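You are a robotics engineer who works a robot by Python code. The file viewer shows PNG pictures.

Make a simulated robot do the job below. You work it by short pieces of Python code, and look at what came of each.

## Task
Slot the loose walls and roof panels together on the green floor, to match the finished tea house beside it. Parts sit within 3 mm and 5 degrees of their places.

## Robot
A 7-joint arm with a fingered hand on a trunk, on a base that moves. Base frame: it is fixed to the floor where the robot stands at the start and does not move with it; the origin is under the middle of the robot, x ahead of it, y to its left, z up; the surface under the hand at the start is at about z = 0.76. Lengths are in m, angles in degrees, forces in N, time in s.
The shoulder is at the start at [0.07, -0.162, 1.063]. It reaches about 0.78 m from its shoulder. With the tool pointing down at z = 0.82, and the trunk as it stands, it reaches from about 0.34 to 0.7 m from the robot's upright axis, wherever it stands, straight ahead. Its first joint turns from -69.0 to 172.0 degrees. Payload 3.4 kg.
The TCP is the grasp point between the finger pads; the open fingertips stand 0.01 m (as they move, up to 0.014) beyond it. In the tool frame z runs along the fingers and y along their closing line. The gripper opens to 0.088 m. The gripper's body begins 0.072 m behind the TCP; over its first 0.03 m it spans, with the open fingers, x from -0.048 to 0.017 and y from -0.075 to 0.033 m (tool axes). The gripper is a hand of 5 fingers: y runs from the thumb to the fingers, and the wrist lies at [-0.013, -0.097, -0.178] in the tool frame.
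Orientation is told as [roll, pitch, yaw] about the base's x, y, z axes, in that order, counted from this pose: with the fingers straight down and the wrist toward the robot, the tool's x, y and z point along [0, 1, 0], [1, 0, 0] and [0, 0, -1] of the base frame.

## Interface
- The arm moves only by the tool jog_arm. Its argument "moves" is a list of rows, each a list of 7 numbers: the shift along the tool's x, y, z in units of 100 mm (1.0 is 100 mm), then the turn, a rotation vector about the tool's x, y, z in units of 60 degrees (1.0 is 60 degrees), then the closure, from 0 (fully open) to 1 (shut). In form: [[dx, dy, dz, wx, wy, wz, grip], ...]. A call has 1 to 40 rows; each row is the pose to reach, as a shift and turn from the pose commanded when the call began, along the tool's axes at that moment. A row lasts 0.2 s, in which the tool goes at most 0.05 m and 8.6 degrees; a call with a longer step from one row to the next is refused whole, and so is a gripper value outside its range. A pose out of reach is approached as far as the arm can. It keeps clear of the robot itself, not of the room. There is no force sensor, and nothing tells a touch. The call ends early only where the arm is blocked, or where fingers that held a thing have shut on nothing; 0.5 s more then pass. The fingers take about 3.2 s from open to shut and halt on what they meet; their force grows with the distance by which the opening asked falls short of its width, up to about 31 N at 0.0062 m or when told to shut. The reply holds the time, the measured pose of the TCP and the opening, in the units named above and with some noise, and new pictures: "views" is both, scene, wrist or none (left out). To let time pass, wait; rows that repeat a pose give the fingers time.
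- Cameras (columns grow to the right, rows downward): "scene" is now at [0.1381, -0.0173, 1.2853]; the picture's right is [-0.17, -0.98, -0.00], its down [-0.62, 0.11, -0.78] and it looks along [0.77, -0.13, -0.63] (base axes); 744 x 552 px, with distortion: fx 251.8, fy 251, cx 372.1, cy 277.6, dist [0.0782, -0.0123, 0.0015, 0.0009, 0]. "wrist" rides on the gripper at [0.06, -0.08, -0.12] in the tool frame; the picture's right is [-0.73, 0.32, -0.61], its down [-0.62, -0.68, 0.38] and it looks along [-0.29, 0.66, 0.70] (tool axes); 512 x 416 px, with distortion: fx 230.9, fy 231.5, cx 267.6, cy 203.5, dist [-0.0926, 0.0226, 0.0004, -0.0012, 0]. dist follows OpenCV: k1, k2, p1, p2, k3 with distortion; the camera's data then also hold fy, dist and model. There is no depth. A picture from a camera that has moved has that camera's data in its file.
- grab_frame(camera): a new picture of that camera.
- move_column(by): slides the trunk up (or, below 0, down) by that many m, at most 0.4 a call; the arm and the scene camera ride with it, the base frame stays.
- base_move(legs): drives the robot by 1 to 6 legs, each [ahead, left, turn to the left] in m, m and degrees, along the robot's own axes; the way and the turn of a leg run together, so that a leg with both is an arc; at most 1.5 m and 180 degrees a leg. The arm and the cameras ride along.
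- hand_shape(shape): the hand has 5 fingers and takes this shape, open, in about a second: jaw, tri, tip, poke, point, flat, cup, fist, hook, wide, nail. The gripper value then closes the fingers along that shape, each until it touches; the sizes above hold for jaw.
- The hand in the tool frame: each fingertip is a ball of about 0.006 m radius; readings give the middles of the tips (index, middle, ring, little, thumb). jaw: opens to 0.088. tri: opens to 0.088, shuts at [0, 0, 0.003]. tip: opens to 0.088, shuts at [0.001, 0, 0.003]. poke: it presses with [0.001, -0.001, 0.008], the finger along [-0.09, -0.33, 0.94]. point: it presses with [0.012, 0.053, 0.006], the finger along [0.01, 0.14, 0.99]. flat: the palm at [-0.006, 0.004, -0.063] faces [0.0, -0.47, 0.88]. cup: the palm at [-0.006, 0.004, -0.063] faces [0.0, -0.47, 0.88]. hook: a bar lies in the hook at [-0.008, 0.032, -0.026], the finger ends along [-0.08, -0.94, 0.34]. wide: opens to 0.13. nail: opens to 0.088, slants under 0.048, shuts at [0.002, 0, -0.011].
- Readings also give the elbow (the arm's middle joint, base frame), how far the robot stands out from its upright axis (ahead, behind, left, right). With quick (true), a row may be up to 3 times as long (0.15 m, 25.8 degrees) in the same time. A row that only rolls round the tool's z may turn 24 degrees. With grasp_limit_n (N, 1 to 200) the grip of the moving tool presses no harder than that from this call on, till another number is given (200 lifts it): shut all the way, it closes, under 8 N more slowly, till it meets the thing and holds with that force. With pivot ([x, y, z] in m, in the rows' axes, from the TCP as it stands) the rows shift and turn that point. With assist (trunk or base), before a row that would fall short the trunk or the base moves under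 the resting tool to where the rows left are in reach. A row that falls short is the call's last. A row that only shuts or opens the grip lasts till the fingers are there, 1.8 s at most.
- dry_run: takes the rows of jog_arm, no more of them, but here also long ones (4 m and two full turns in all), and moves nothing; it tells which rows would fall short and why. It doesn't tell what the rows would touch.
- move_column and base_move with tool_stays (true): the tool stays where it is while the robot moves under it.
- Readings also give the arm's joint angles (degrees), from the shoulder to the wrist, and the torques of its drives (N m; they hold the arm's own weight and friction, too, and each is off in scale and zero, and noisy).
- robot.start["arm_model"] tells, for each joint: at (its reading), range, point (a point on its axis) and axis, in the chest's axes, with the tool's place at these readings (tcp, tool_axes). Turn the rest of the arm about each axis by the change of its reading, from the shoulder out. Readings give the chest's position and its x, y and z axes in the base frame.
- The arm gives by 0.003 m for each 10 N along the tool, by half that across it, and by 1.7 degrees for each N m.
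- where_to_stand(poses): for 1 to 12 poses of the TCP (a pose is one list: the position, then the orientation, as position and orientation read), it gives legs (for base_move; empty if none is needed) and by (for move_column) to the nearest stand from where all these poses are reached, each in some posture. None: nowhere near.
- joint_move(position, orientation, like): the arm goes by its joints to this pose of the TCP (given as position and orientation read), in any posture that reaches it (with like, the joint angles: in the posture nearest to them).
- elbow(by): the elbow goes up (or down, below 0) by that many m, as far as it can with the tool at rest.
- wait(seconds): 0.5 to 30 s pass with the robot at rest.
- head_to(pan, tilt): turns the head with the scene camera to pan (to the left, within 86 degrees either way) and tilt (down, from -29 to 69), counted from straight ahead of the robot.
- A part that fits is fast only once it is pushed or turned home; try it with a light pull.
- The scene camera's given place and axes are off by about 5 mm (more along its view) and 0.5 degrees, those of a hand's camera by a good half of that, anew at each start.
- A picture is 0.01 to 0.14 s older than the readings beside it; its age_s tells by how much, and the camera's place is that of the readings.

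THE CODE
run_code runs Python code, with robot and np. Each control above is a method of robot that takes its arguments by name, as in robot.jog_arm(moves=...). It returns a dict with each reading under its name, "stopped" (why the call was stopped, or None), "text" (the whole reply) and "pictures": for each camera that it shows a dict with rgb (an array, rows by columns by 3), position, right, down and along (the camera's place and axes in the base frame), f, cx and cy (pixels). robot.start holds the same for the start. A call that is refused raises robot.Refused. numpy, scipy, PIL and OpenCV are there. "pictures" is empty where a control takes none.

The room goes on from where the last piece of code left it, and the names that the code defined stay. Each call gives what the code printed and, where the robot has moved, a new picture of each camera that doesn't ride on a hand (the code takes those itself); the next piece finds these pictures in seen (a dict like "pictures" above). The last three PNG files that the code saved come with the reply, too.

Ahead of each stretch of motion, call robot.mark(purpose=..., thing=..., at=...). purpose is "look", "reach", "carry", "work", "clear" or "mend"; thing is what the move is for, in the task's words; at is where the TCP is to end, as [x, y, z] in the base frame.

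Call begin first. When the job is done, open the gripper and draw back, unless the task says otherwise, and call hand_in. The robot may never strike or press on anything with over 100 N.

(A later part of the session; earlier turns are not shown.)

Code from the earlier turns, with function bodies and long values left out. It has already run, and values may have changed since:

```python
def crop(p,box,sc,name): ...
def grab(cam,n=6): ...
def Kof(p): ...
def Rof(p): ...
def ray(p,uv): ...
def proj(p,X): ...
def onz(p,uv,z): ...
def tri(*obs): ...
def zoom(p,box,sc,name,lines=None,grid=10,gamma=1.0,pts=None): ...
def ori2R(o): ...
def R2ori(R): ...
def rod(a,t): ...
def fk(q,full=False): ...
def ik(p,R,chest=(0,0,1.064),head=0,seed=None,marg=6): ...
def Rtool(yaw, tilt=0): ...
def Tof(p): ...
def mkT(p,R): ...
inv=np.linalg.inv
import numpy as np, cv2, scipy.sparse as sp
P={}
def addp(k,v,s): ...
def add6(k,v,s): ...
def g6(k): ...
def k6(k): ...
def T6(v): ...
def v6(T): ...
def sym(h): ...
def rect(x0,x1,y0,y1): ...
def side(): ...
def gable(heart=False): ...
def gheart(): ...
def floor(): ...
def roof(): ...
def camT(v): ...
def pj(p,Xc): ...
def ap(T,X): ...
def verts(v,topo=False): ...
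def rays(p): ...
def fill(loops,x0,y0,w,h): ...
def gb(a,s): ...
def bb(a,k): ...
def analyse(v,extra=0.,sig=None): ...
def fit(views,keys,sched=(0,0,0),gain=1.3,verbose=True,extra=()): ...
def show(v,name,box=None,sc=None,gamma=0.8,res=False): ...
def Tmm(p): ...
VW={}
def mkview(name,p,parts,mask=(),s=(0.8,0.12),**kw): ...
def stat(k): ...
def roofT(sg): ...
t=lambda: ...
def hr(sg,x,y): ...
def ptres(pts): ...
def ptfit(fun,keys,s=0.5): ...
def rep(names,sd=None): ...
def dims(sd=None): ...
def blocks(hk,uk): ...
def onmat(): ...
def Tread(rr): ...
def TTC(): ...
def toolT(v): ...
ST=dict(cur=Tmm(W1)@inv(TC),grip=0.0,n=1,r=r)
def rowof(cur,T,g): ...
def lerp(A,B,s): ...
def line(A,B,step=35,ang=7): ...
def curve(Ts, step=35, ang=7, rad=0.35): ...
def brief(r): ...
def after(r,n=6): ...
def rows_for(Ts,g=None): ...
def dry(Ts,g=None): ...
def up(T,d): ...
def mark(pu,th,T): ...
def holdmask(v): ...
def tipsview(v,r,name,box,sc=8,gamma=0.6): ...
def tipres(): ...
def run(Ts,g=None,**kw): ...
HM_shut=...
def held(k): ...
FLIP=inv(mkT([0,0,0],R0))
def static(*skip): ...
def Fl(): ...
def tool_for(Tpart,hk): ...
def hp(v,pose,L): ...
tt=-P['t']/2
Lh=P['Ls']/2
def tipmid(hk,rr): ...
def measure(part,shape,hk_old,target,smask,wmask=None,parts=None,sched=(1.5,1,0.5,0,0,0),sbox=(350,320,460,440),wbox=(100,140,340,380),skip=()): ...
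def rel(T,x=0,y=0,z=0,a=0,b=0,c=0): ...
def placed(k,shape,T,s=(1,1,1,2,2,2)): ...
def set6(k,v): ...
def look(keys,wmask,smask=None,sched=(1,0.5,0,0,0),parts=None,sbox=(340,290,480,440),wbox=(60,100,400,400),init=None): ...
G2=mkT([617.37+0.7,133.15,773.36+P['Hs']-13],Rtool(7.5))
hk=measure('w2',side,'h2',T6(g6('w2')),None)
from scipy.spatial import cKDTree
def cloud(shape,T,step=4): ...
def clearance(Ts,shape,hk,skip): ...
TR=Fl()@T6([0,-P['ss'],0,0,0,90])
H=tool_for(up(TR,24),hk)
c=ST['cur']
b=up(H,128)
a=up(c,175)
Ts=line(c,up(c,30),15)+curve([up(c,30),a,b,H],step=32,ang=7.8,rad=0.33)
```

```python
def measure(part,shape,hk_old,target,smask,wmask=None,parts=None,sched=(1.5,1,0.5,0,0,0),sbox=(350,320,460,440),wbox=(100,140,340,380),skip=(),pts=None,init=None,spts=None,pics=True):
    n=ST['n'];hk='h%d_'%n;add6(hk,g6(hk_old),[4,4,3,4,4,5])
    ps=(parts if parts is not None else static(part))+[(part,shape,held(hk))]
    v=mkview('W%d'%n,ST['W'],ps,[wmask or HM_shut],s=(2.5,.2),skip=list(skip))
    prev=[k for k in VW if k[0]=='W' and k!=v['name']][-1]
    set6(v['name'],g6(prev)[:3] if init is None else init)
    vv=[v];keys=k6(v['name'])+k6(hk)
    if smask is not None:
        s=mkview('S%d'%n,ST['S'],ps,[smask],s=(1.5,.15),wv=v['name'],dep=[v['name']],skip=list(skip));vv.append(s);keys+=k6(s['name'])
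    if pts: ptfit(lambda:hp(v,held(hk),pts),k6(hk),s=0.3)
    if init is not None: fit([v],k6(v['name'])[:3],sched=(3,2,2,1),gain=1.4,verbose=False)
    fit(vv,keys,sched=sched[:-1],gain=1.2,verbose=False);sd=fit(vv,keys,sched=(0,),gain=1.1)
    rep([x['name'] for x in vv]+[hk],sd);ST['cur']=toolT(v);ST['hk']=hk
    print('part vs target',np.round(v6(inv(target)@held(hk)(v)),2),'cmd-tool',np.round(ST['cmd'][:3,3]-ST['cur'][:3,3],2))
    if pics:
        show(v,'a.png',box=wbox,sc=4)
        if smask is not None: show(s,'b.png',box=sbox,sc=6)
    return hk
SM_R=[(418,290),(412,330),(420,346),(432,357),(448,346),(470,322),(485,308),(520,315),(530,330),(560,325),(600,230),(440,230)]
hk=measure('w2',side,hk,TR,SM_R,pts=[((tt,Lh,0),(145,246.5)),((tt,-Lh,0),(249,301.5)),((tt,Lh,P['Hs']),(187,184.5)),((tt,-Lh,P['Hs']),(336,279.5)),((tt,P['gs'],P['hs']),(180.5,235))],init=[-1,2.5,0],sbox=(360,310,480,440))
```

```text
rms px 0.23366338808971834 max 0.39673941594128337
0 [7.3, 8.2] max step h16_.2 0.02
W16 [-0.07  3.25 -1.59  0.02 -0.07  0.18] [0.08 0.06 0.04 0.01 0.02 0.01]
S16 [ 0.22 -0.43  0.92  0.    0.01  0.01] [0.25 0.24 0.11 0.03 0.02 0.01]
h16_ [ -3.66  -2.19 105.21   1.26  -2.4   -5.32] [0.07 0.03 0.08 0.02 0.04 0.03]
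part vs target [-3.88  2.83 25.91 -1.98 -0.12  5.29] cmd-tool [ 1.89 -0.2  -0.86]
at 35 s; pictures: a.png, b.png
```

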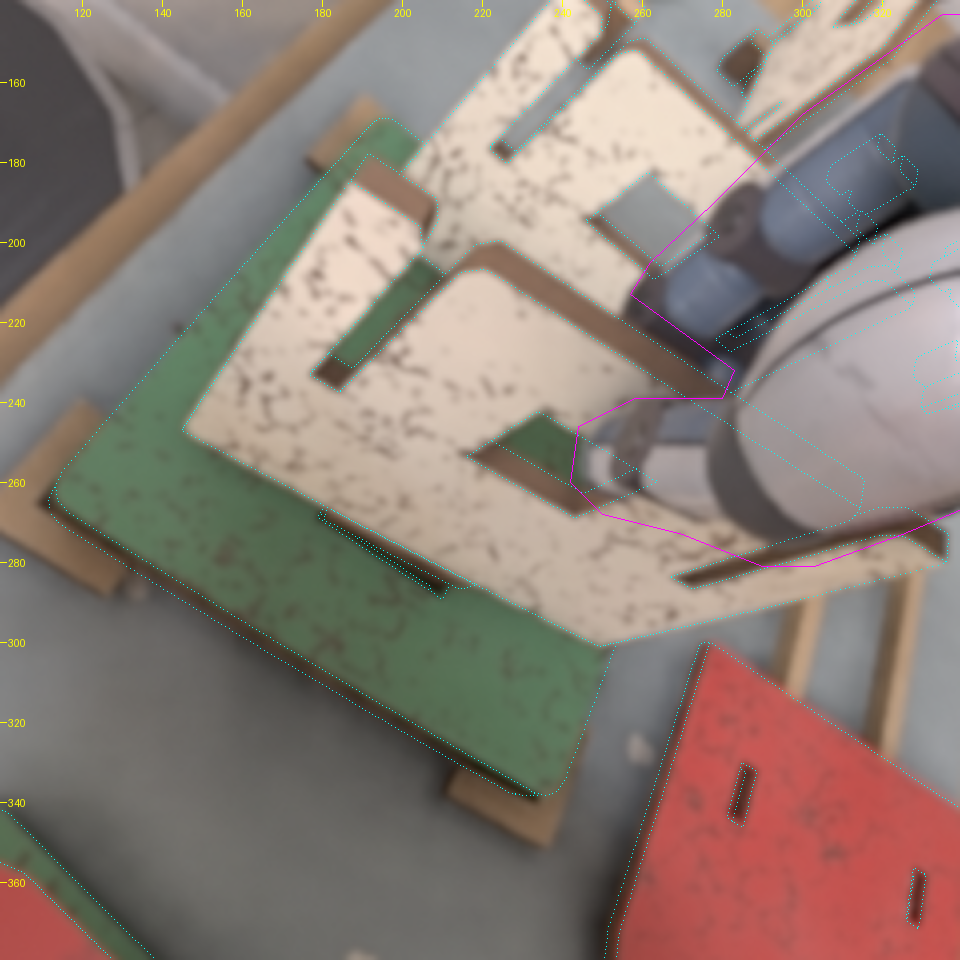

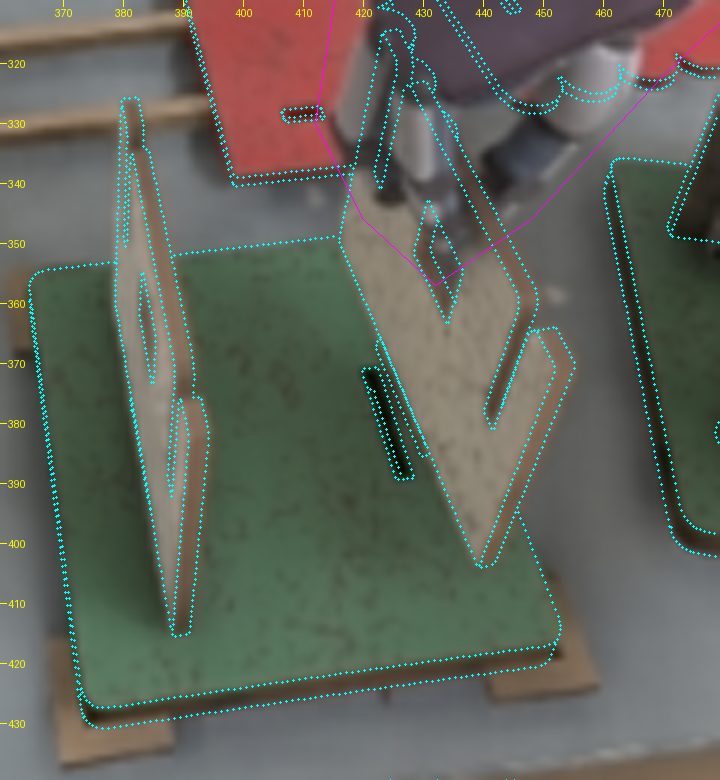

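```python
run(line(ST['cur'],tool_for(up(TR,10.8),hk),6,3))
SM_R=[(418,290),(410,330),(418,350),(432,363),(448,352),(470,328),(485,312),(520,320),(530,335),(560,330),(600,230),(440,230)]
hk=measure('w2',side,hk,TR,SM_R,sbox=(360,310,480,440))
```

```text
stopped None | pos [0.5287, -0.1387, 0.8961] [2.3, -0.8, 92.0] gap 0.0 
 q [97.8, 69.7, -97.7, 115.2, 119.2, -60.7, -43.8] tau [8.91, -0.54, 5.55, 0.08, 0.32, 0.41, 0.13] chest [0.1053, -0.0329, 1.0642] 
 tips [[0.0038, 0.0054, 0.0041], [-0.0082, 0.0049, 0.0028], [-0.0208, -0.0042, -0.0555], [-0.0312, -0.0046, -0.0592], [0.0003, -0.0079, 0.0026]]
view 17 tool [ 530.1 -138.4  897.2] [ 2.37 -0.65 91.96]
0 [12.2, 8.9] max step h17_.0 0.39
W17 [-0.51  3.55  0.28  0.12 -0.19 -0.01] [0.07 0.06 0.03 0.01 0.02 0.01]
S17 [-0.14 -0.21  0.79  0.02  0.04 -0.  ] [0.27 0.26 0.12 0.03 0.02 0.01]
h17_ [ -8.18  -1.32 106.94   2.34  -4.66  -2.75] [0.15 0.07 0.18 0.05 0.09 0.12]
part vs target [-0.65 -4.44  7.87 -2.17  1.59 -2.58] cmd-tool [1.82 0.15 0.16]
at 36 s; pictures: scene, a.png, b.png
```

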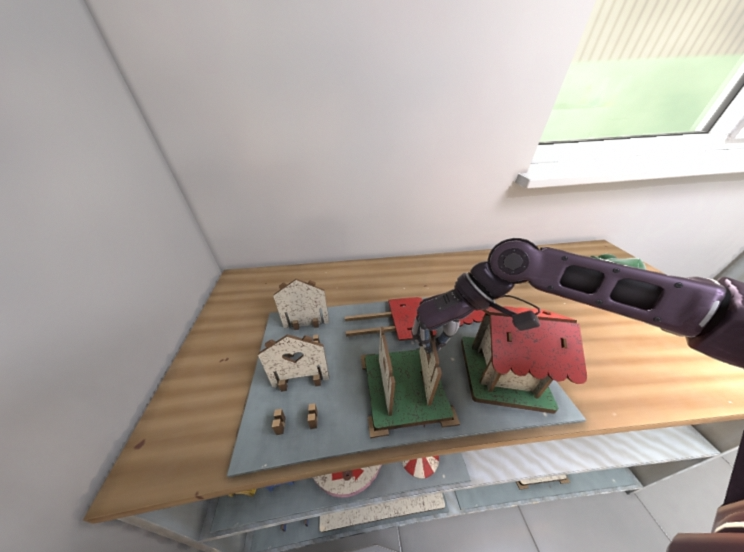

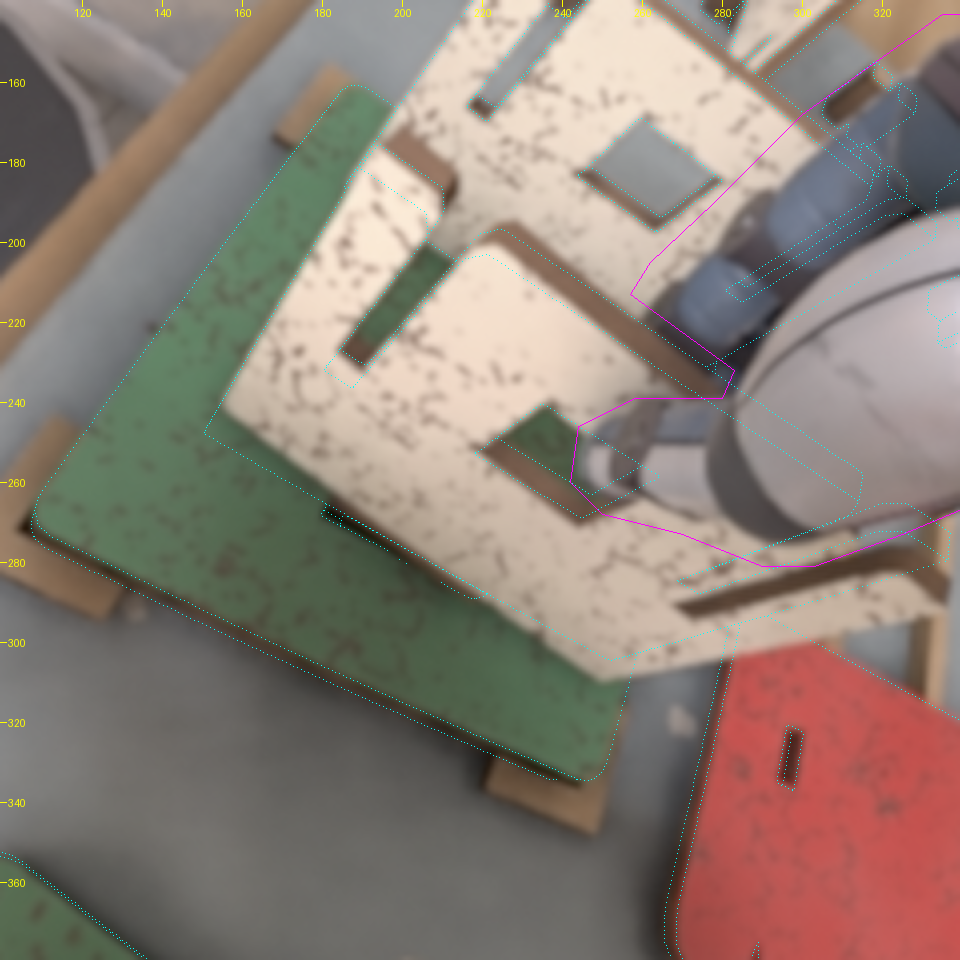

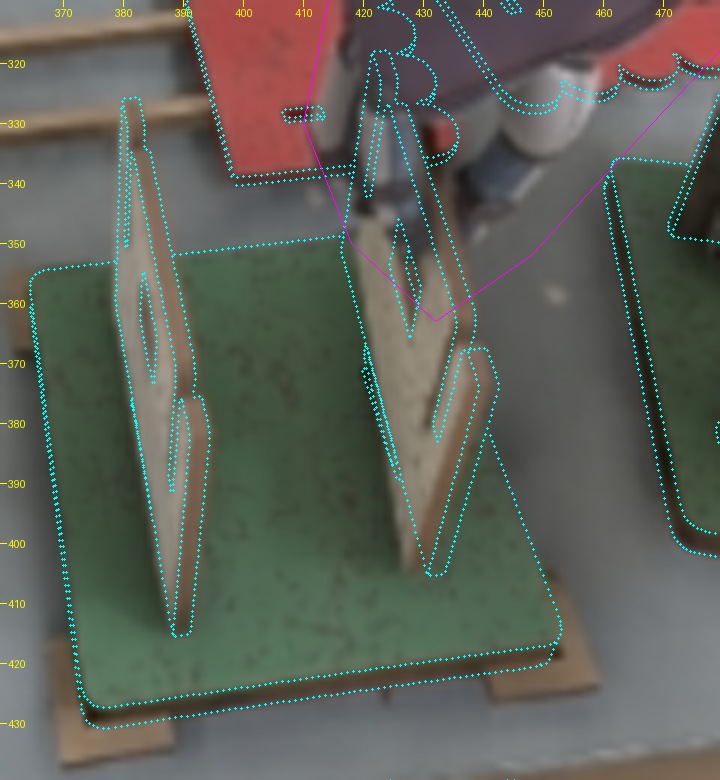

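```python
hk=measure('w2',side,'h16_',TR,SM_R,pts=[((tt,Lh,0),(155,241)),((tt,-Lh,0),(250,310)),((tt,Lh,P['Hs']),(194.5,175.5)),((tt,-Lh,P['Hs']),(337,291.5)),((tt,P['gs'],P['hs']),(186.5,230))],sbox=(360,310,480,440))
```

```text
rms px 0.2328642729080422 max 0.5092792766760112
0 [7.7, 8.3] max step W17.0 0.04
W17 [-0.6   3.63  0.33  0.14 -0.17 -0.01] [0.07 0.06 0.03 0.01 0.02 0.01]
S17 [-0.02 -0.21  0.78  0.02  0.03 -0.  ] [0.26 0.26 0.12 0.03 0.02 0.01]
h17_ [ -7.39  -1.26 104.72   0.14  -4.33   3.67] [0.06 0.03 0.07 0.02 0.04 0.04]
part vs target [-0.48 -3.79 10.05 -1.77 -0.36 -8.9 ] cmd-tool [1.82 0.13 0.23]
at 36 s; pictures: a.png, b.png
```

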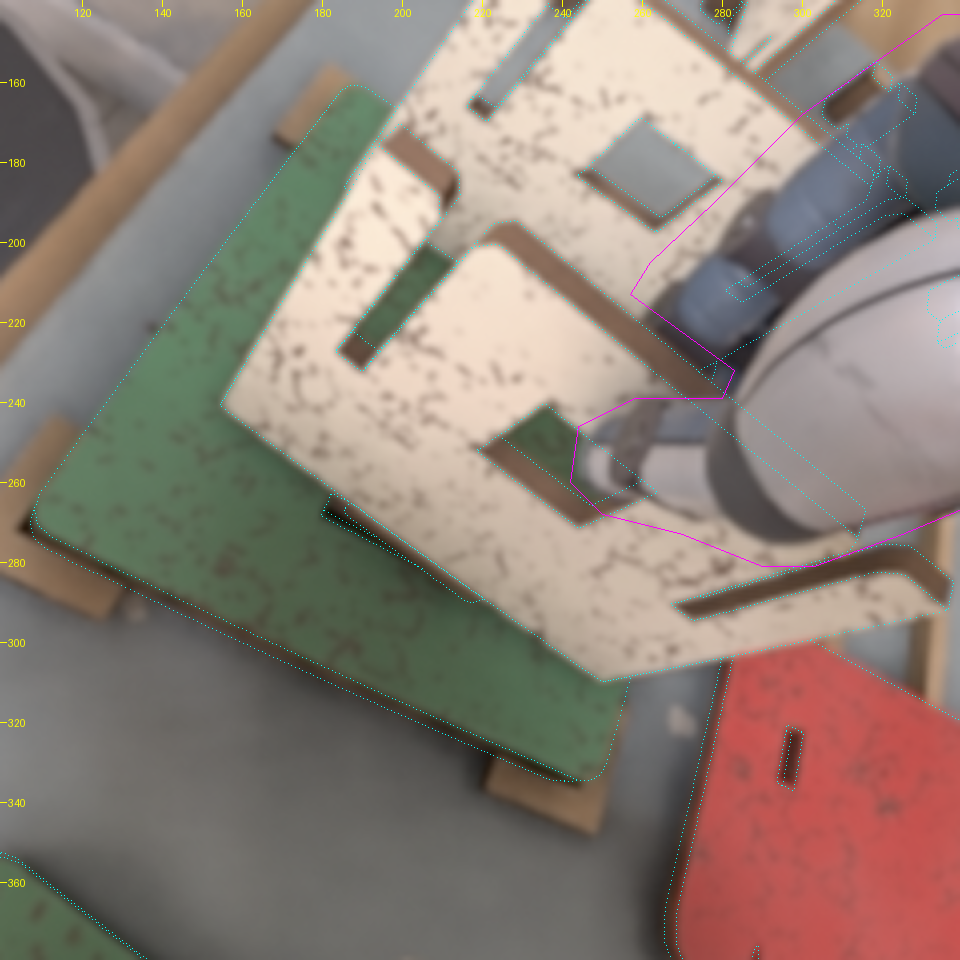

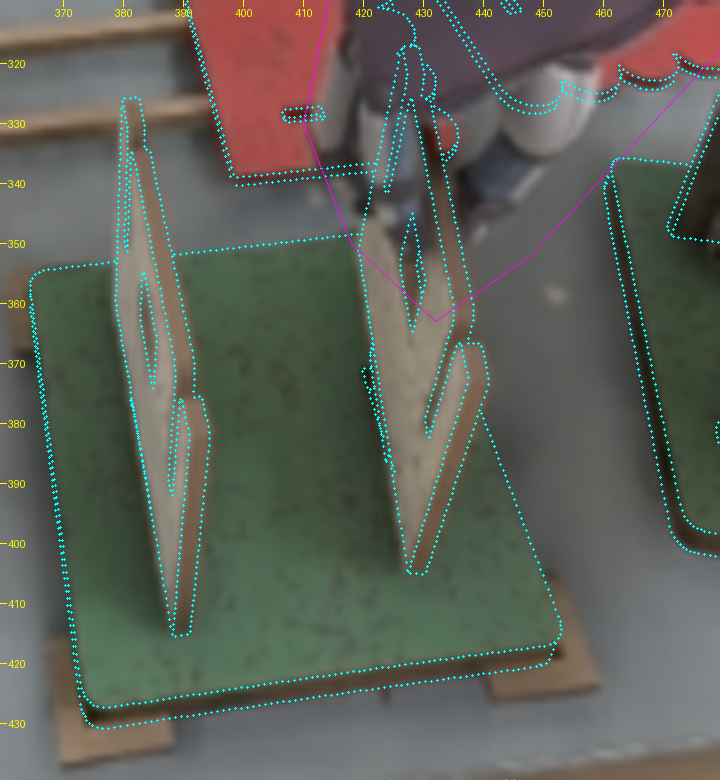

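```python
def track(part,shape,hk,p,wmask=None):
    add6('hT',g6(hk),[4,4,3,4,4,6]);v=mkview('XT',p,[(part,shape,held('hT'))],[wmask or HM_shut]);del VW['XT']
    g=g6('hT').copy();best=None
    for dy in(0,-4,4,-8,8):
        set6('hT',g+[0,0,0,0,0,dy]);fit([v],k6('hT'),sched=(2,1.5,1,0),gain=1.3,verbose=False);e=analyse(v)['rms']
        if best is None or e<best[0]: best=(e,g6('hT').copy())
    set6('hT',best[1]);fit([v],k6('hT'),sched=(0,0,0),verbose=False);print(np.round(g6('hT'),2),round(analyse(v)['rms'],1))
    return 'hT'
run(line(ST['cur'],tool_for(up(TR,11.3),hk),6,4))
track('w2',side,hk,ST['W'])
for i in range(4):
    r=robot.wait(seconds=0.5);print(r['time'],[r['fingertips'][j] for j in(0,1,4)]);track('w2',side,'hT',grab('wrist',3))
after(r)
hk=measure('w2',side,'hT',TR,SM_R,sbox=(360,310,480,440))
```

```text
stopped None | pos [0.5286, -0.1364, 0.8964] [3.8, -0.8, 101.0] gap 0.0 
 q [99.2, 66.2, -99.6, 110.4, 125.2, -66.0, -54.1] tau [9.71, -1.18, 5.98, -0.47, 0.34, 0.21, 0.12] chest [0.1052, -0.033, 1.0639] 
 tips [[0.0038, 0.0054, 0.0041], [-0.0068, 0.0058, 0.0031], [-0.0208, -0.0042, -0.0555], [-0.0312, -0.0046, -0.0592], [-0.001, -0.0078, 0.0027]]
view 18 tool [ 529.3 -136.3  898.7] [  3.73  -0.7  101.07]
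[ -7.47  -1.07 104.51   0.39  -3.89  -2.55] 8.3
37.8 [[0.0038, 0.0054, 0.0041], [-0.0068, 0.0058, 0.0031], [-0.001, -0.0078, 0.0027]]
[ -7.32  -1.14 104.6    0.45  -3.78  -2.76] 8.2
38.3 [[0.0038, 0.0054, 0.0041], [-0.0068, 0.0058, 0.0031], [-0.001, -0.0078, 0.0027]]
[ -7.32  -1.13 104.57   0.44  -3.78  -2.77] 8.5
38.8 [[0.0038, 0.0054, 0.0041], [-0.0068, 0.0058, 0.0031], [-0.001, -0.0078, 0.0027]]
[ -7.32  -1.13 104.57   0.44  -3.78  -2.77] 8.3
39.4 [[0.0038, 0.0054, 0.0041], [-0.0068, 0.0058, 0.0031], [-0.001, -0.0078, 0.0027]]
[ -7.32  -1.14 104.59   0.46  -3.78  -2.77] 8.4
stopped None | pos [0.5286, -0.1363, 0.8963] [3.8, -0.8, 101.0] gap 0.0 
 q [99.2, 66.2, -99.6, 110.4, 125.2, -66.0, -54.0] tau [9.47, -1.02, 5.8, -0.45, 0.43, 0.22, 0.11] chest [0.1053, -0.0329, 1.0639] 
 tips [[0.0038, 0.0054, 0.0041], [-0.0068, 0.0058, 0.0031], [-0.0208, -0.0042, -0.0555], [-0.0312, -0.0046, -0.0592], [-0.001, -0.0078, 0.0027]]
view 19 tool [ 529.3 -136.2  898.6] [  3.75  -0.65 101.04]
0 [7.1, 8.2] max step W19.0 0.04
W19 [-0.61  4.03 -0.2   0.01 -0.18  0.13] [0.08 0.05 0.03 0.01 0.02 0.01]
S19 [-0.18 -0.26  0.78  0.03  0.05 -0.01] [0.26 0.26 0.12 0.03 0.02 0.01]
h19_ [ -7.32  -1.05 104.56   0.39  -3.78  -2.75] [0.07 0.04 0.09 0.02 0.04 0.04]
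part vs target [ 1.37 -1.22 11.59  0.15 -0.38  6.42] cmd-tool [ 1.27 -0.76  0.11]
at 39 s; pictures: scene, a.png, b.png
```

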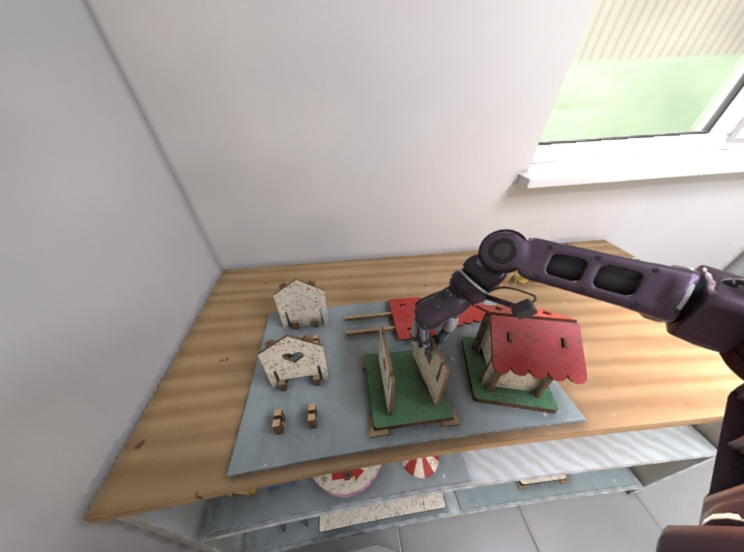

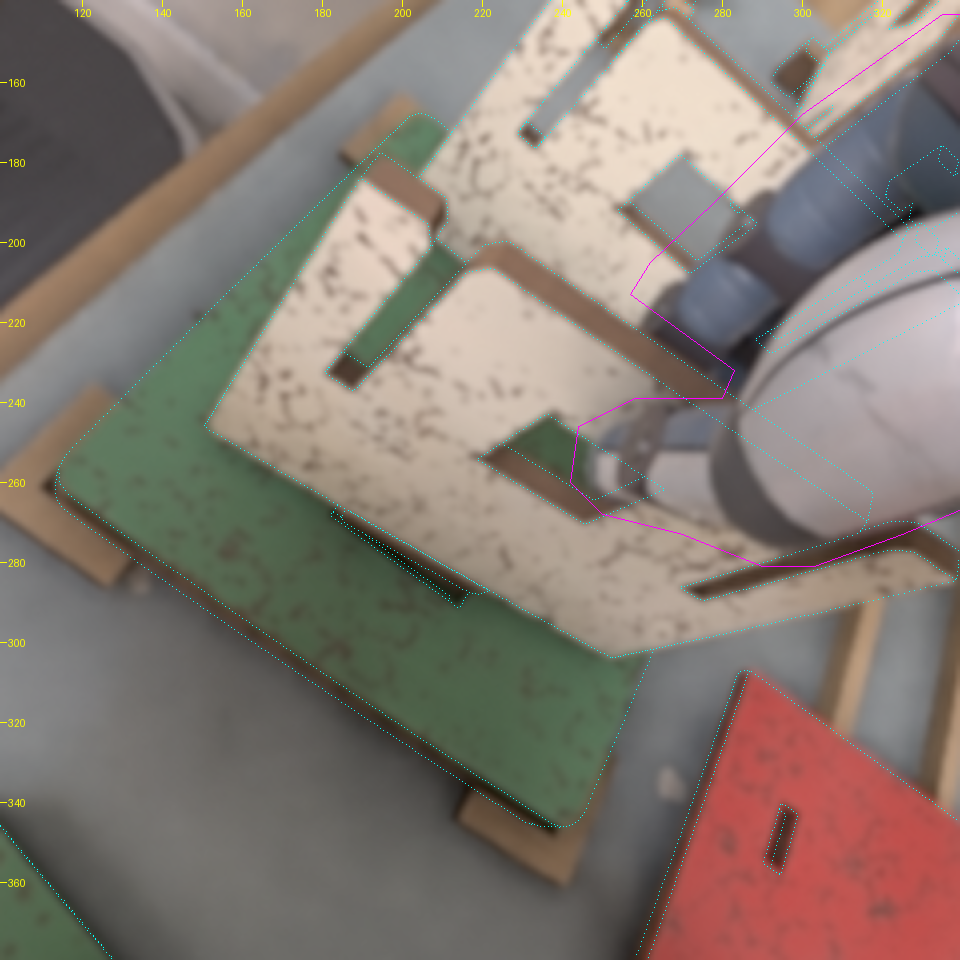

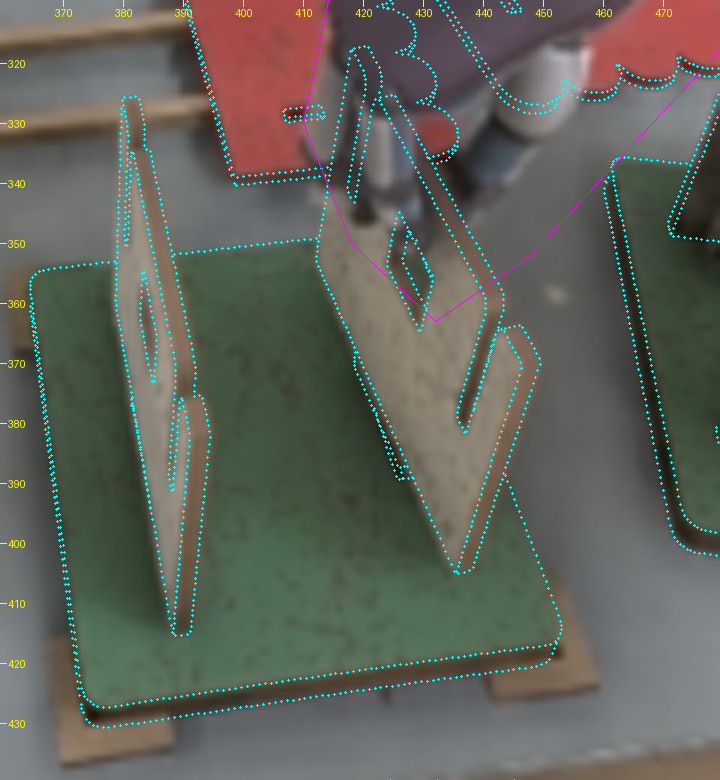

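```python
run(line(ST['cur'],tool_for(rel(TR,0,0,10.2,0,0,1.2),hk),1,1))
track('w2',side,hk,ST['W'])
hk=measure('w2',side,'hT',TR,SM_R,sbox=(360,310,480,440),pics=False)
```

```text
stopped None | pos [0.5297, -0.1384, 0.8952] [3.8, -0.7, 95.9] gap 0.0 
 q [99.4, 67.8, -99.9, 112.6, 122.7, -63.1, -48.5] tau [8.59, -1.43, 5.6, -0.5, 0.36, 0.31, 0.13] chest [0.1053, -0.0329, 1.0639] 
 tips [[0.0075, 0.0043, 0.0042], [-0.0072, 0.0075, 0.0025], [-0.0208, -0.0042, -0.0555], [-0.0312, -0.0046, -0.0592], [-0.0018, -0.0075, 0.0027]]
view 20 tool [ 529.7 -138.3  896.5] [ 3.76 -0.48 95.91]
[ -6.25  -4.05 104.4    2.52  -2.85  -9.27] 8.8
0 [7.1, 8.3] max step W20.2 0.03
W20 [-0.45  2.84 -0.05 -0.04 -0.2   0.12] [0.07 0.05 0.03 0.01 0.02 0.01]
S20 [-0.   -0.07  0.56  0.04  0.03  0.  ] [0.26 0.26 0.12 0.03 0.02 0.01]
h20_ [ -6.25  -4.46 104.73   2.86  -2.78  -9.35] [0.06 0.04 0.1  0.03 0.04 0.04]
part vs target [-3.83  0.63  9.87  1.07  1.85  7.91] cmd-tool [ 0.33 -0.13  0.32]
at 41 s; pictures: scene
```

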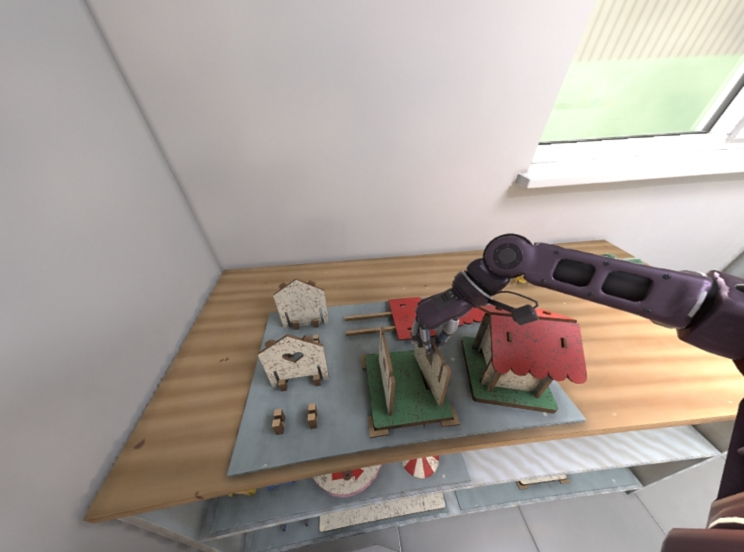

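```python
r=robot.jog_arm(moves=[[0,0,0,0,0,0,1]]);print(r['time'],[r['fingertips'][j] for j in(0,1,4)]);track('w2',side,hk,grab('wrist',3))
r=robot.jog_arm(moves=[[0,0,0,0,0,0,1]],grasp_limit_n=200);print(r['time'],[r['fingertips'][j] for j in(0,1,4)]);track('w2',side,'hT',grab('wrist',3))
print(r['text'])
```

```text
41.4 [[0.0085, 0.0039, 0.0029], [-0.0073, 0.0075, 0.0034], [-0.0004, -0.0092, 0.0033]]
[ -0.81  -3.65 104.79   1.83   0.09 -11.73] 7.4
42.1 [[0.0074, 0.0027, 0.0026], [-0.0079, 0.0058, 0.0028], [-0.0015, -0.0068, 0.0029]]
[ -5.22  -4.22 104.02   2.33  -2.16 -10.06] 7.0
time: 42.1
position: [0.5296, -0.1383, 0.8952]
orientation: [3.8, -0.7, 96.0]
finger_gap: 0.0
shape: tri
fingertips: [[0.0074, 0.0027, 0.0026], [-0.0079, 0.0058, 0.0028], [-0.0208, -0.0042, -0.0555], [-0.0312, -0.0046, -0.0592], [-0.0015, -0.0068, 0.0029]]
joint angles: [99.3, 67.8, -99.9, 112.6, 122.7, -63.1, -48.6]
joint torques: [9.49, -1.06, 5.4, -0.69, 0.42, 0.28, 0.11]
elbow: [0.3882, -0.427, 1.0825]
joints allow a turn about the tool's z of: [190.0, -60.0]
trunk travel left (down, up): [-0.55, 0.39]
robot x, y, heading: [0.106, -0.029, 9.8]
stands out: [0.469, 0.261, 0.261, 0.506]
chest position: [0.1053, -0.0329, 1.0639]
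chest axes: [[0.9857, 0.1685, -0.0006], [-0.1685, 0.9857, 0.0021], [0.0009, -0.002, 1.0]]
head pan, tilt: [-9.9, 38.8]
at 42 s; pictures: scene
```

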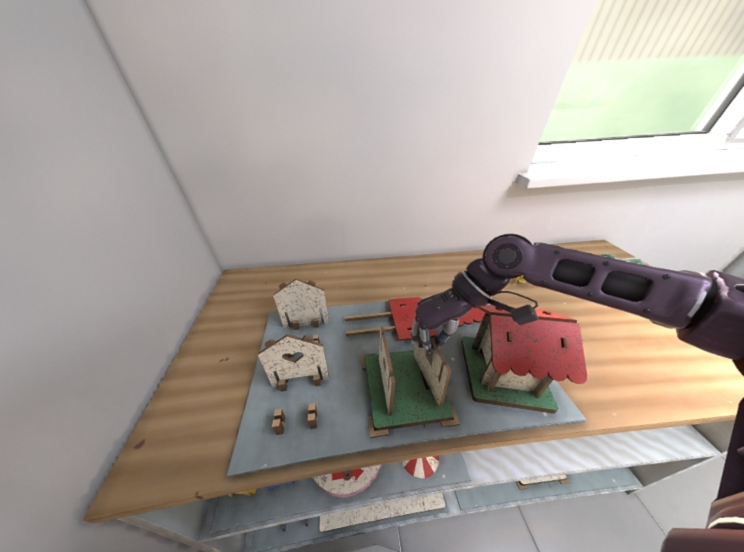

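```python
after(r)
hk=measure('w2',side,'hT',TR,SM_R,pics=False)
def jm(T,fresh=False):
    if fresh or ST.get('jm') is None: ST['jm']=Tread(ST['r'])
    D=inv(ST['cur'])@T;A=ST['jm']@D
    r=robot.joint_move(position=[float(x) for x in A[:3,3]/1000],orientation=[float(x) for x in R2ori(A[:3,:3])],like=ST['r']['joint angles'])
    ST['jm']=A;ST['cmd']=ST['cmd']@D;print('asked',np.round(A[:3,3],1),np.round(R2ori(A[:3,:3]),1),'t',r['time']);after(r);ST['cur']=T.copy();return r
jm(tool_for(rel(TR,0,0,11.5),hk),True)
track('w2',side,hk,ST['W'])
hk=measure('w2',side,'hT',TR,SM_R,sbox=(360,310,480,440))
```

```text
stopped None | pos [0.5296, -0.1383, 0.8952] [3.8, -0.7, 96.0] gap 0.0 
 q [99.3, 67.8, -99.9, 112.6, 122.7, -63.1, -48.6] tau [9.49, -1.06, 5.4, -0.69, 0.42, 0.28, 0.11] chest [0.1053, -0.0329, 1.0639] 
 tips [[0.0074, 0.0027, 0.0026], [-0.0079, 0.0058, 0.0028], [-0.0208, -0.0042, -0.0555], [-0.0312, -0.0046, -0.0592], [-0.0015, -0.0068, 0.0029]]
view 21 tool [ 529.7 -138.2  896.6] [ 3.75 -0.5  95.96]
0 [7.3, 8.2] max step h21_.2 0.03
W21 [-0.36  2.51  0.44 -0.08 -0.25  0.15] [0.07 0.05 0.03 0.01 0.02 0.01]
S21 [-0.06 -0.2   0.71  0.03  0.03 -0.  ] [0.26 0.26 0.12 0.03 0.02 0.01]
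h21_ [ -5.39  -4.18 104.26   2.41  -2.22 -10.01] [0.07 0.04 0.1  0.03 0.04 0.04]
part vs target [-3.08  1.51 10.17  1.66  1.39  8.62] cmd-tool [ 0.4  -0.65  0.55]
asked [ 528.6 -138.2  896.6] [ 2.5 -2.4 87.4] t 43.1
stopped None | pos [0.5288, -0.1387, 0.8964] [2.6, -2.6, 87.2] gap 0.0 
 q [98.1, 71.8, -97.9, 117.2, 118.1, -57.5, -39.5] tau [7.97, -1.46, 5.4, -0.31, 0.39, 0.39, 0.11] chest [0.1043, -0.0326, 1.0618] 
 tips [[0.0074, 0.0027, 0.0026], [-0.0079, 0.0058, 0.0028], [-0.0208, -0.0042, -0.0555], [-0.0312, -0.0046, -0.0592], [-0.0015, -0.0068, 0.0029]]
view 22 tool [ 528.4 -137.6  897.5] [ 2.62 -2.47 87.09]
[ -4.69  -4.67 104.52   2.59  -1.81  -8.92] 9.0
0 [7.2, 8.2] max step W22.1 0.02
W22 [ 0.4   2.34 -0.39 -0.02 -0.13  0.07] [0.08 0.06 0.03 0.01 0.02 0.01]
S22 [-0.24 -0.26  0.78  0.03  0.04 -0.01] [0.26 0.25 0.11 0.03 0.02 0.01]
h22_ [ -4.71  -4.57 104.55   2.54  -1.82  -8.9 ] [0.06 0.04 0.1  0.02 0.04 0.03]
part vs target [ 0.99  0.92 12.01  0.52 -0.25 -1.35] cmd-tool [ 0.49 -1.1  -0.24]
at 43 s; pictures: scene, a.png, b.png
```

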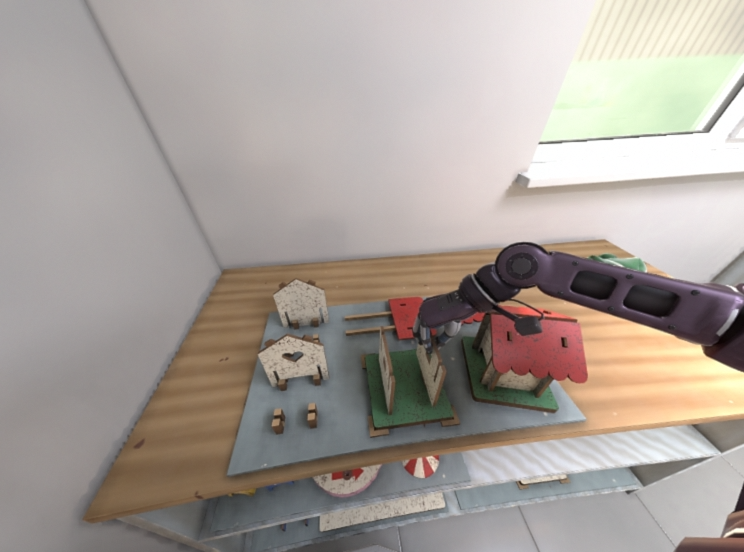

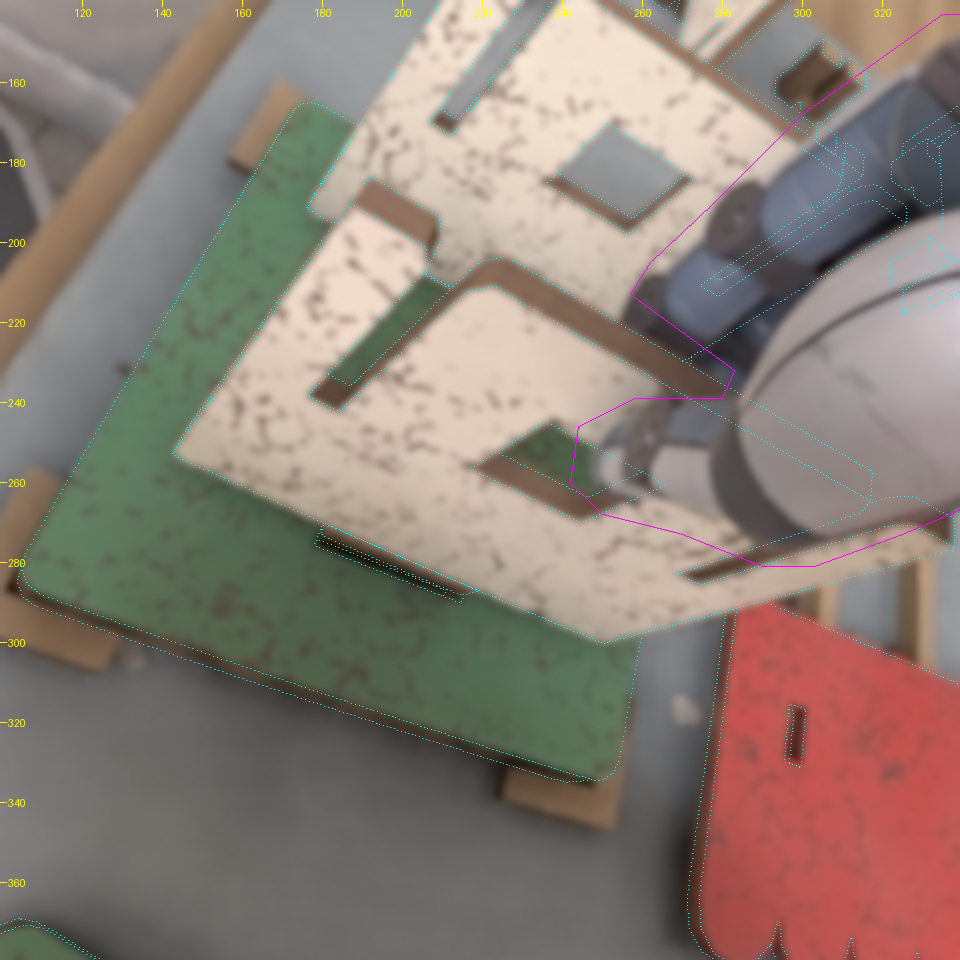

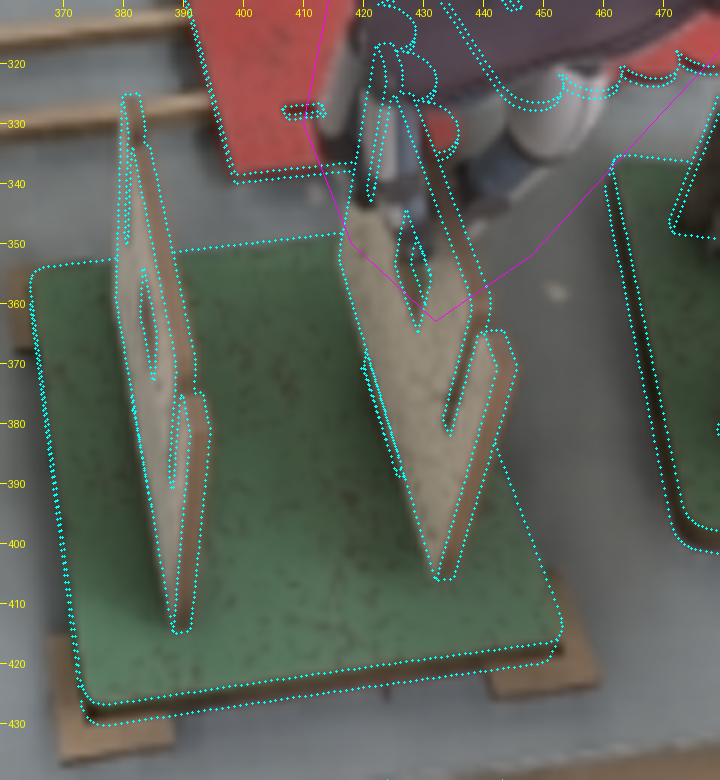

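```python
jm(tool_for(rel(TR,0,0,9.6),hk))
hk=measure('w2',side,hk,TR,SM_R,pics=False)
e=v6(inv(TR)@held(hk)(VW['W%d'%ST['n']]))
if abs(e[0])<0.7 and abs(e[1])<0.9 and abs(e[5])<1.3:
    jm(tool_for(rel(TR,0,0,5.5),hk))
    hk=measure('w2',side,hk,TR,SM_R,sbox=(360,310,480,440))
```

```text
asked [ 528.6 -138.8  894.2] [ 1.9 -2.2 88.8] t 43.8
stopped None | pos [0.5281, -0.1384, 0.8949] [2.1, -2.1, 88.8] gap 0.0 
 q [95.3, 71.5, -94.8, 117.0, 117.4, -58.9, -40.4] tau [8.37, -0.81, 5.55, -0.42, 0.33, 0.34, 0.1] chest [0.1035, -0.0334, 1.061] 
 tips [[0.0077, 0.0022, 0.0031], [-0.0079, 0.0058, 0.0028], [-0.021, -0.0023, -0.0549], [-0.0303, -0.0054, -0.0603], [-0.0009, -0.0069, 0.0026]]
view 23 tool [ 529.9 -137.1  895.5] [ 2.04 -2.17 88.77]
0 [7.3, 8.3] max step h23_.1 0.04
W23 [-1.19  1.76 -0.53 -0.18 -0.17  0.2 ] [0.07 0.06 0.03 0.01 0.02 0.01]
S23 [-0.5  -0.23  0.65  0.03  0.06 -0.02] [0.26 0.25 0.11 0.03 0.02 0.01]
h23_ [ -4.16  -4.02 104.82   2.16  -1.78  -7.64] [0.06 0.04 0.09 0.02 0.04 0.03]
part vs target [ 0.75  0.5   9.    0.16 -0.11 -1.12] cmd-tool [ 0.46 -1.68  0.14]
at 44 s; pictures: scene
```

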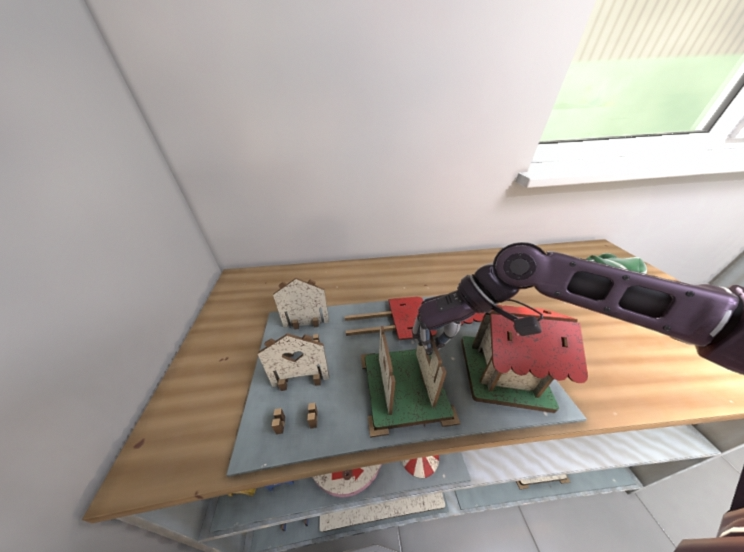

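```python
jm(tool_for(rel(TR,-0.25,0,7.2),hk))
hk=measure('w2',side,hk,TR,SM_R,pics=False)
```

```text
asked [ 528.9 -139.5  892.4] [ 1.7 -2.1 89.9] t 44.4
stopped None | pos [0.5287, -0.1389, 0.8944] [1.6, -2.3, 89.8] gap 0.0 
 q [91.9, 71.5, -91.0, 116.6, 116.9, -60.0, -41.4] tau [7.38, 0.45, 4.94, -0.33, 0.06, 0.12, 0.14] chest [0.1052, -0.0335, 1.0625] 
 tips [[0.0077, 0.0022, 0.0031], [-0.0079, 0.0058, 0.0028], [-0.021, -0.0023, -0.0549], [-0.0303, -0.0054, -0.0603], [-0.0009, -0.0069, 0.0026]]
view 24 tool [ 529.6 -139.1  895.4] [ 1.58 -2.08 89.79]
0 [7.4, 8.3] max step h24_.1 0.06
W24 [-0.73  2.46  0.63  0.03 -0.09  0.1 ] [0.07 0.06 0.03 0.01 0.02 0.01]
S24 [-0.38  0.01  1.    0.01  0.05 -0.01] [0.26 0.26 0.12 0.03 0.02 0.01]
h24_ [ -2.5   -3.37 104.93   1.67  -0.92  -7.06] [0.06 0.04 0.09 0.02 0.04 0.03]
part vs target [ 0.54  0.54  8.4   0.53 -0.6  -0.5 ] cmd-tool [ 0.06 -1.43 -1.09]
at 44 s; pictures: scene
```

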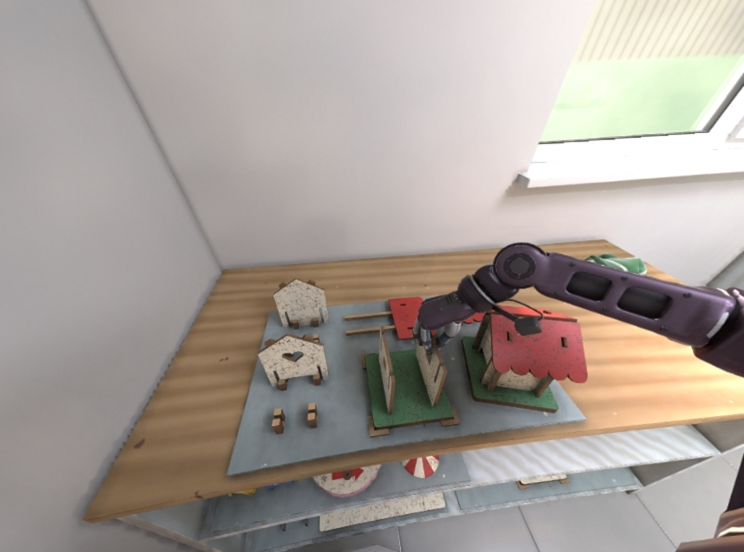

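```python
jm(tool_for(rel(TR,-0.1,0,10.4),hk))
hk=measure('w2',side,hk,TR,SM_R,pics=False)
zoom(ST['W'],(150,240,250,320),10,'a.png',gamma=0.6)
```

```text
asked [ 528.4 -139.1  894.4] [ 1.1 -1.6 90.4] t 45.2
stopped None | pos [0.5284, -0.1391, 0.8948] [1.1, -1.8, 90.3] gap 0.0 
 q [90.3, 71.4, -88.5, 116.9, 116.0, -61.3, -40.9] tau [9.08, -0.21, 5.58, -0.17, 0.34, 0.31, 0.15] chest [0.1059, -0.0333, 1.0609] 
 tips [[0.0068, 0.0046, 0.0034], [-0.0079, 0.0058, 0.0028], [-0.021, -0.0023, -0.0549], [-0.0303, -0.0054, -0.0603], [-0.0011, -0.0085, 0.003]]
view 25 tool [ 529.2 -138.7  894.9] [ 1.17 -1.68 90.23]
0 [7.4, 8.2] max step h25_.2 0.03
W25 [-0.19  2.23 -0.02 -0.02 -0.2   0.08] [0.07 0.06 0.03 0.01 0.02 0.01]
S25 [-0.56 -0.37  0.58  0.03  0.07 -0.02] [0.26 0.26 0.12 0.03 0.02 0.01]
h25_ [ -4.42  -3.12 104.63   1.49  -2.08  -6.32] [0.07 0.04 0.09 0.02 0.04 0.03]
part vs target [-0.44 -1.55  8.86 -0.92 -0.21 -0.82] cmd-tool [-0.01 -1.    0.71]
at 45 s; pictures: scene, a.png
```

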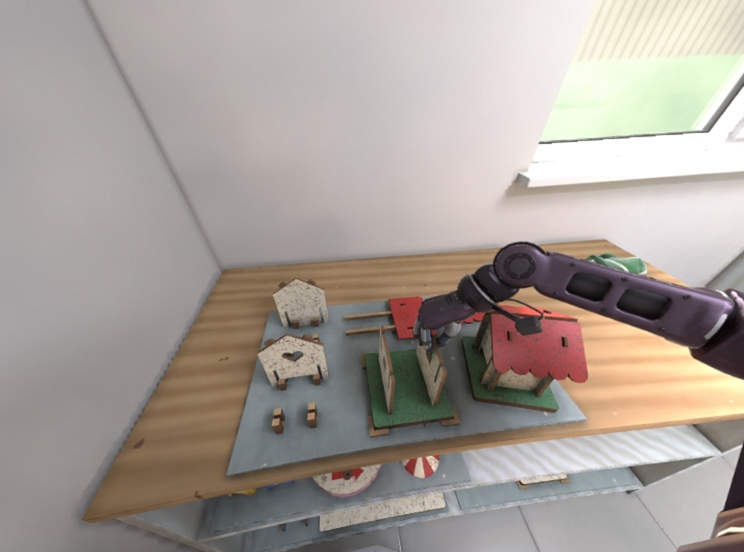

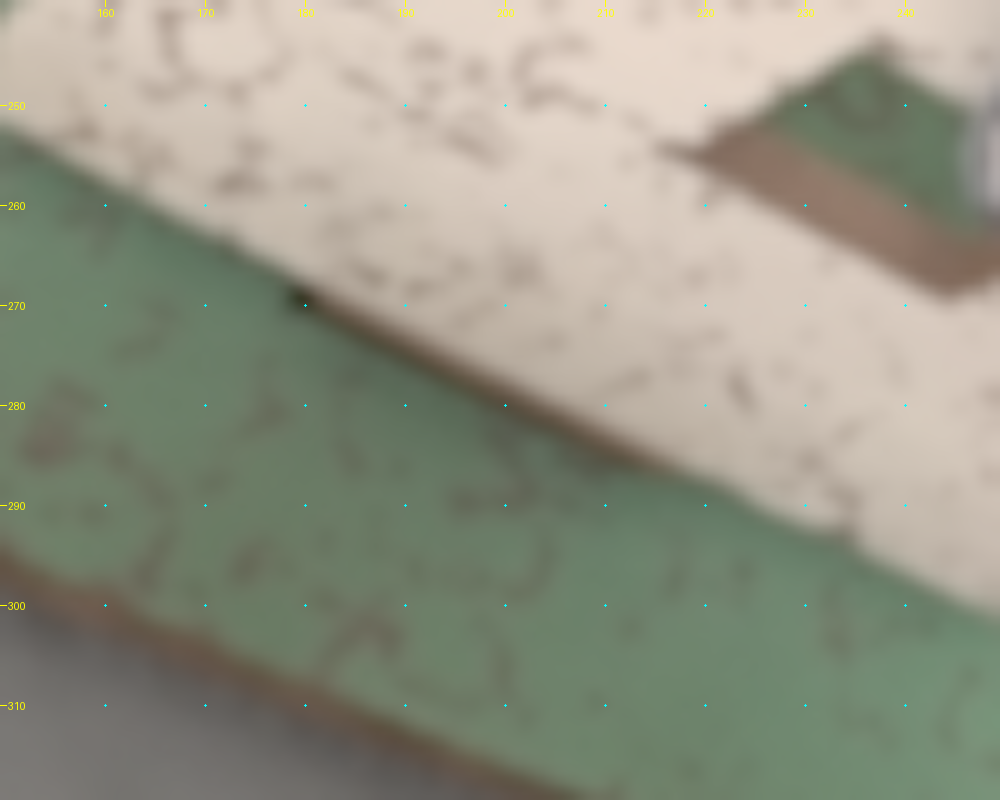

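```python
jm(tool_for(rel(TR,-0.1,0,7.2),hk))
hk=measure('w2',side,hk,TR,SM_R,pics=False)
```

```text
asked [ 528.5 -138.4  892.7] [ 2.  -1.3 91.2] t 45.9
stopped None | pos [0.529, -0.1379, 0.8932] [1.9, -1.2, 91.0] gap 0.0 
 q [90.3, 70.4, -88.6, 116.1, 116.3, -62.3, -41.1] tau [8.68, -0.16, 5.54, -0.64, 0.44, 0.32, 0.05] chest [0.1059, -0.0332, 1.061] 
 tips [[0.0068, 0.0036, 0.0032], [-0.0066, 0.0062, 0.003], [-0.021, -0.0023, -0.0549], [-0.0303, -0.0054, -0.0603], [-0.0011, -0.0085, 0.003]]
view 26 tool [ 529.  -138.   892.8] [ 1.91 -1.02 91.11]
0 [6.9, 8.2] max step S26.0 0.01
W26 [-0.22  1.51 -0.29 -0.12  0.05  0.21] [0.07 0.06 0.03 0.01 0.02 0.01]
S26 [-0.3  -0.27  0.86  0.02  0.05 -0.01] [0.25 0.26 0.12 0.03 0.02 0.01]
h26_ [ -3.89  -2.86 104.78   1.38  -1.95  -6.8 ] [0.06 0.04 0.09 0.02 0.04 0.03]
part vs target [ 0.11  0.13  7.38 -0.11  0.14  0.31] cmd-tool [ 0.09 -1.37  0.4 ]
at 46 s; pictures: scene
```

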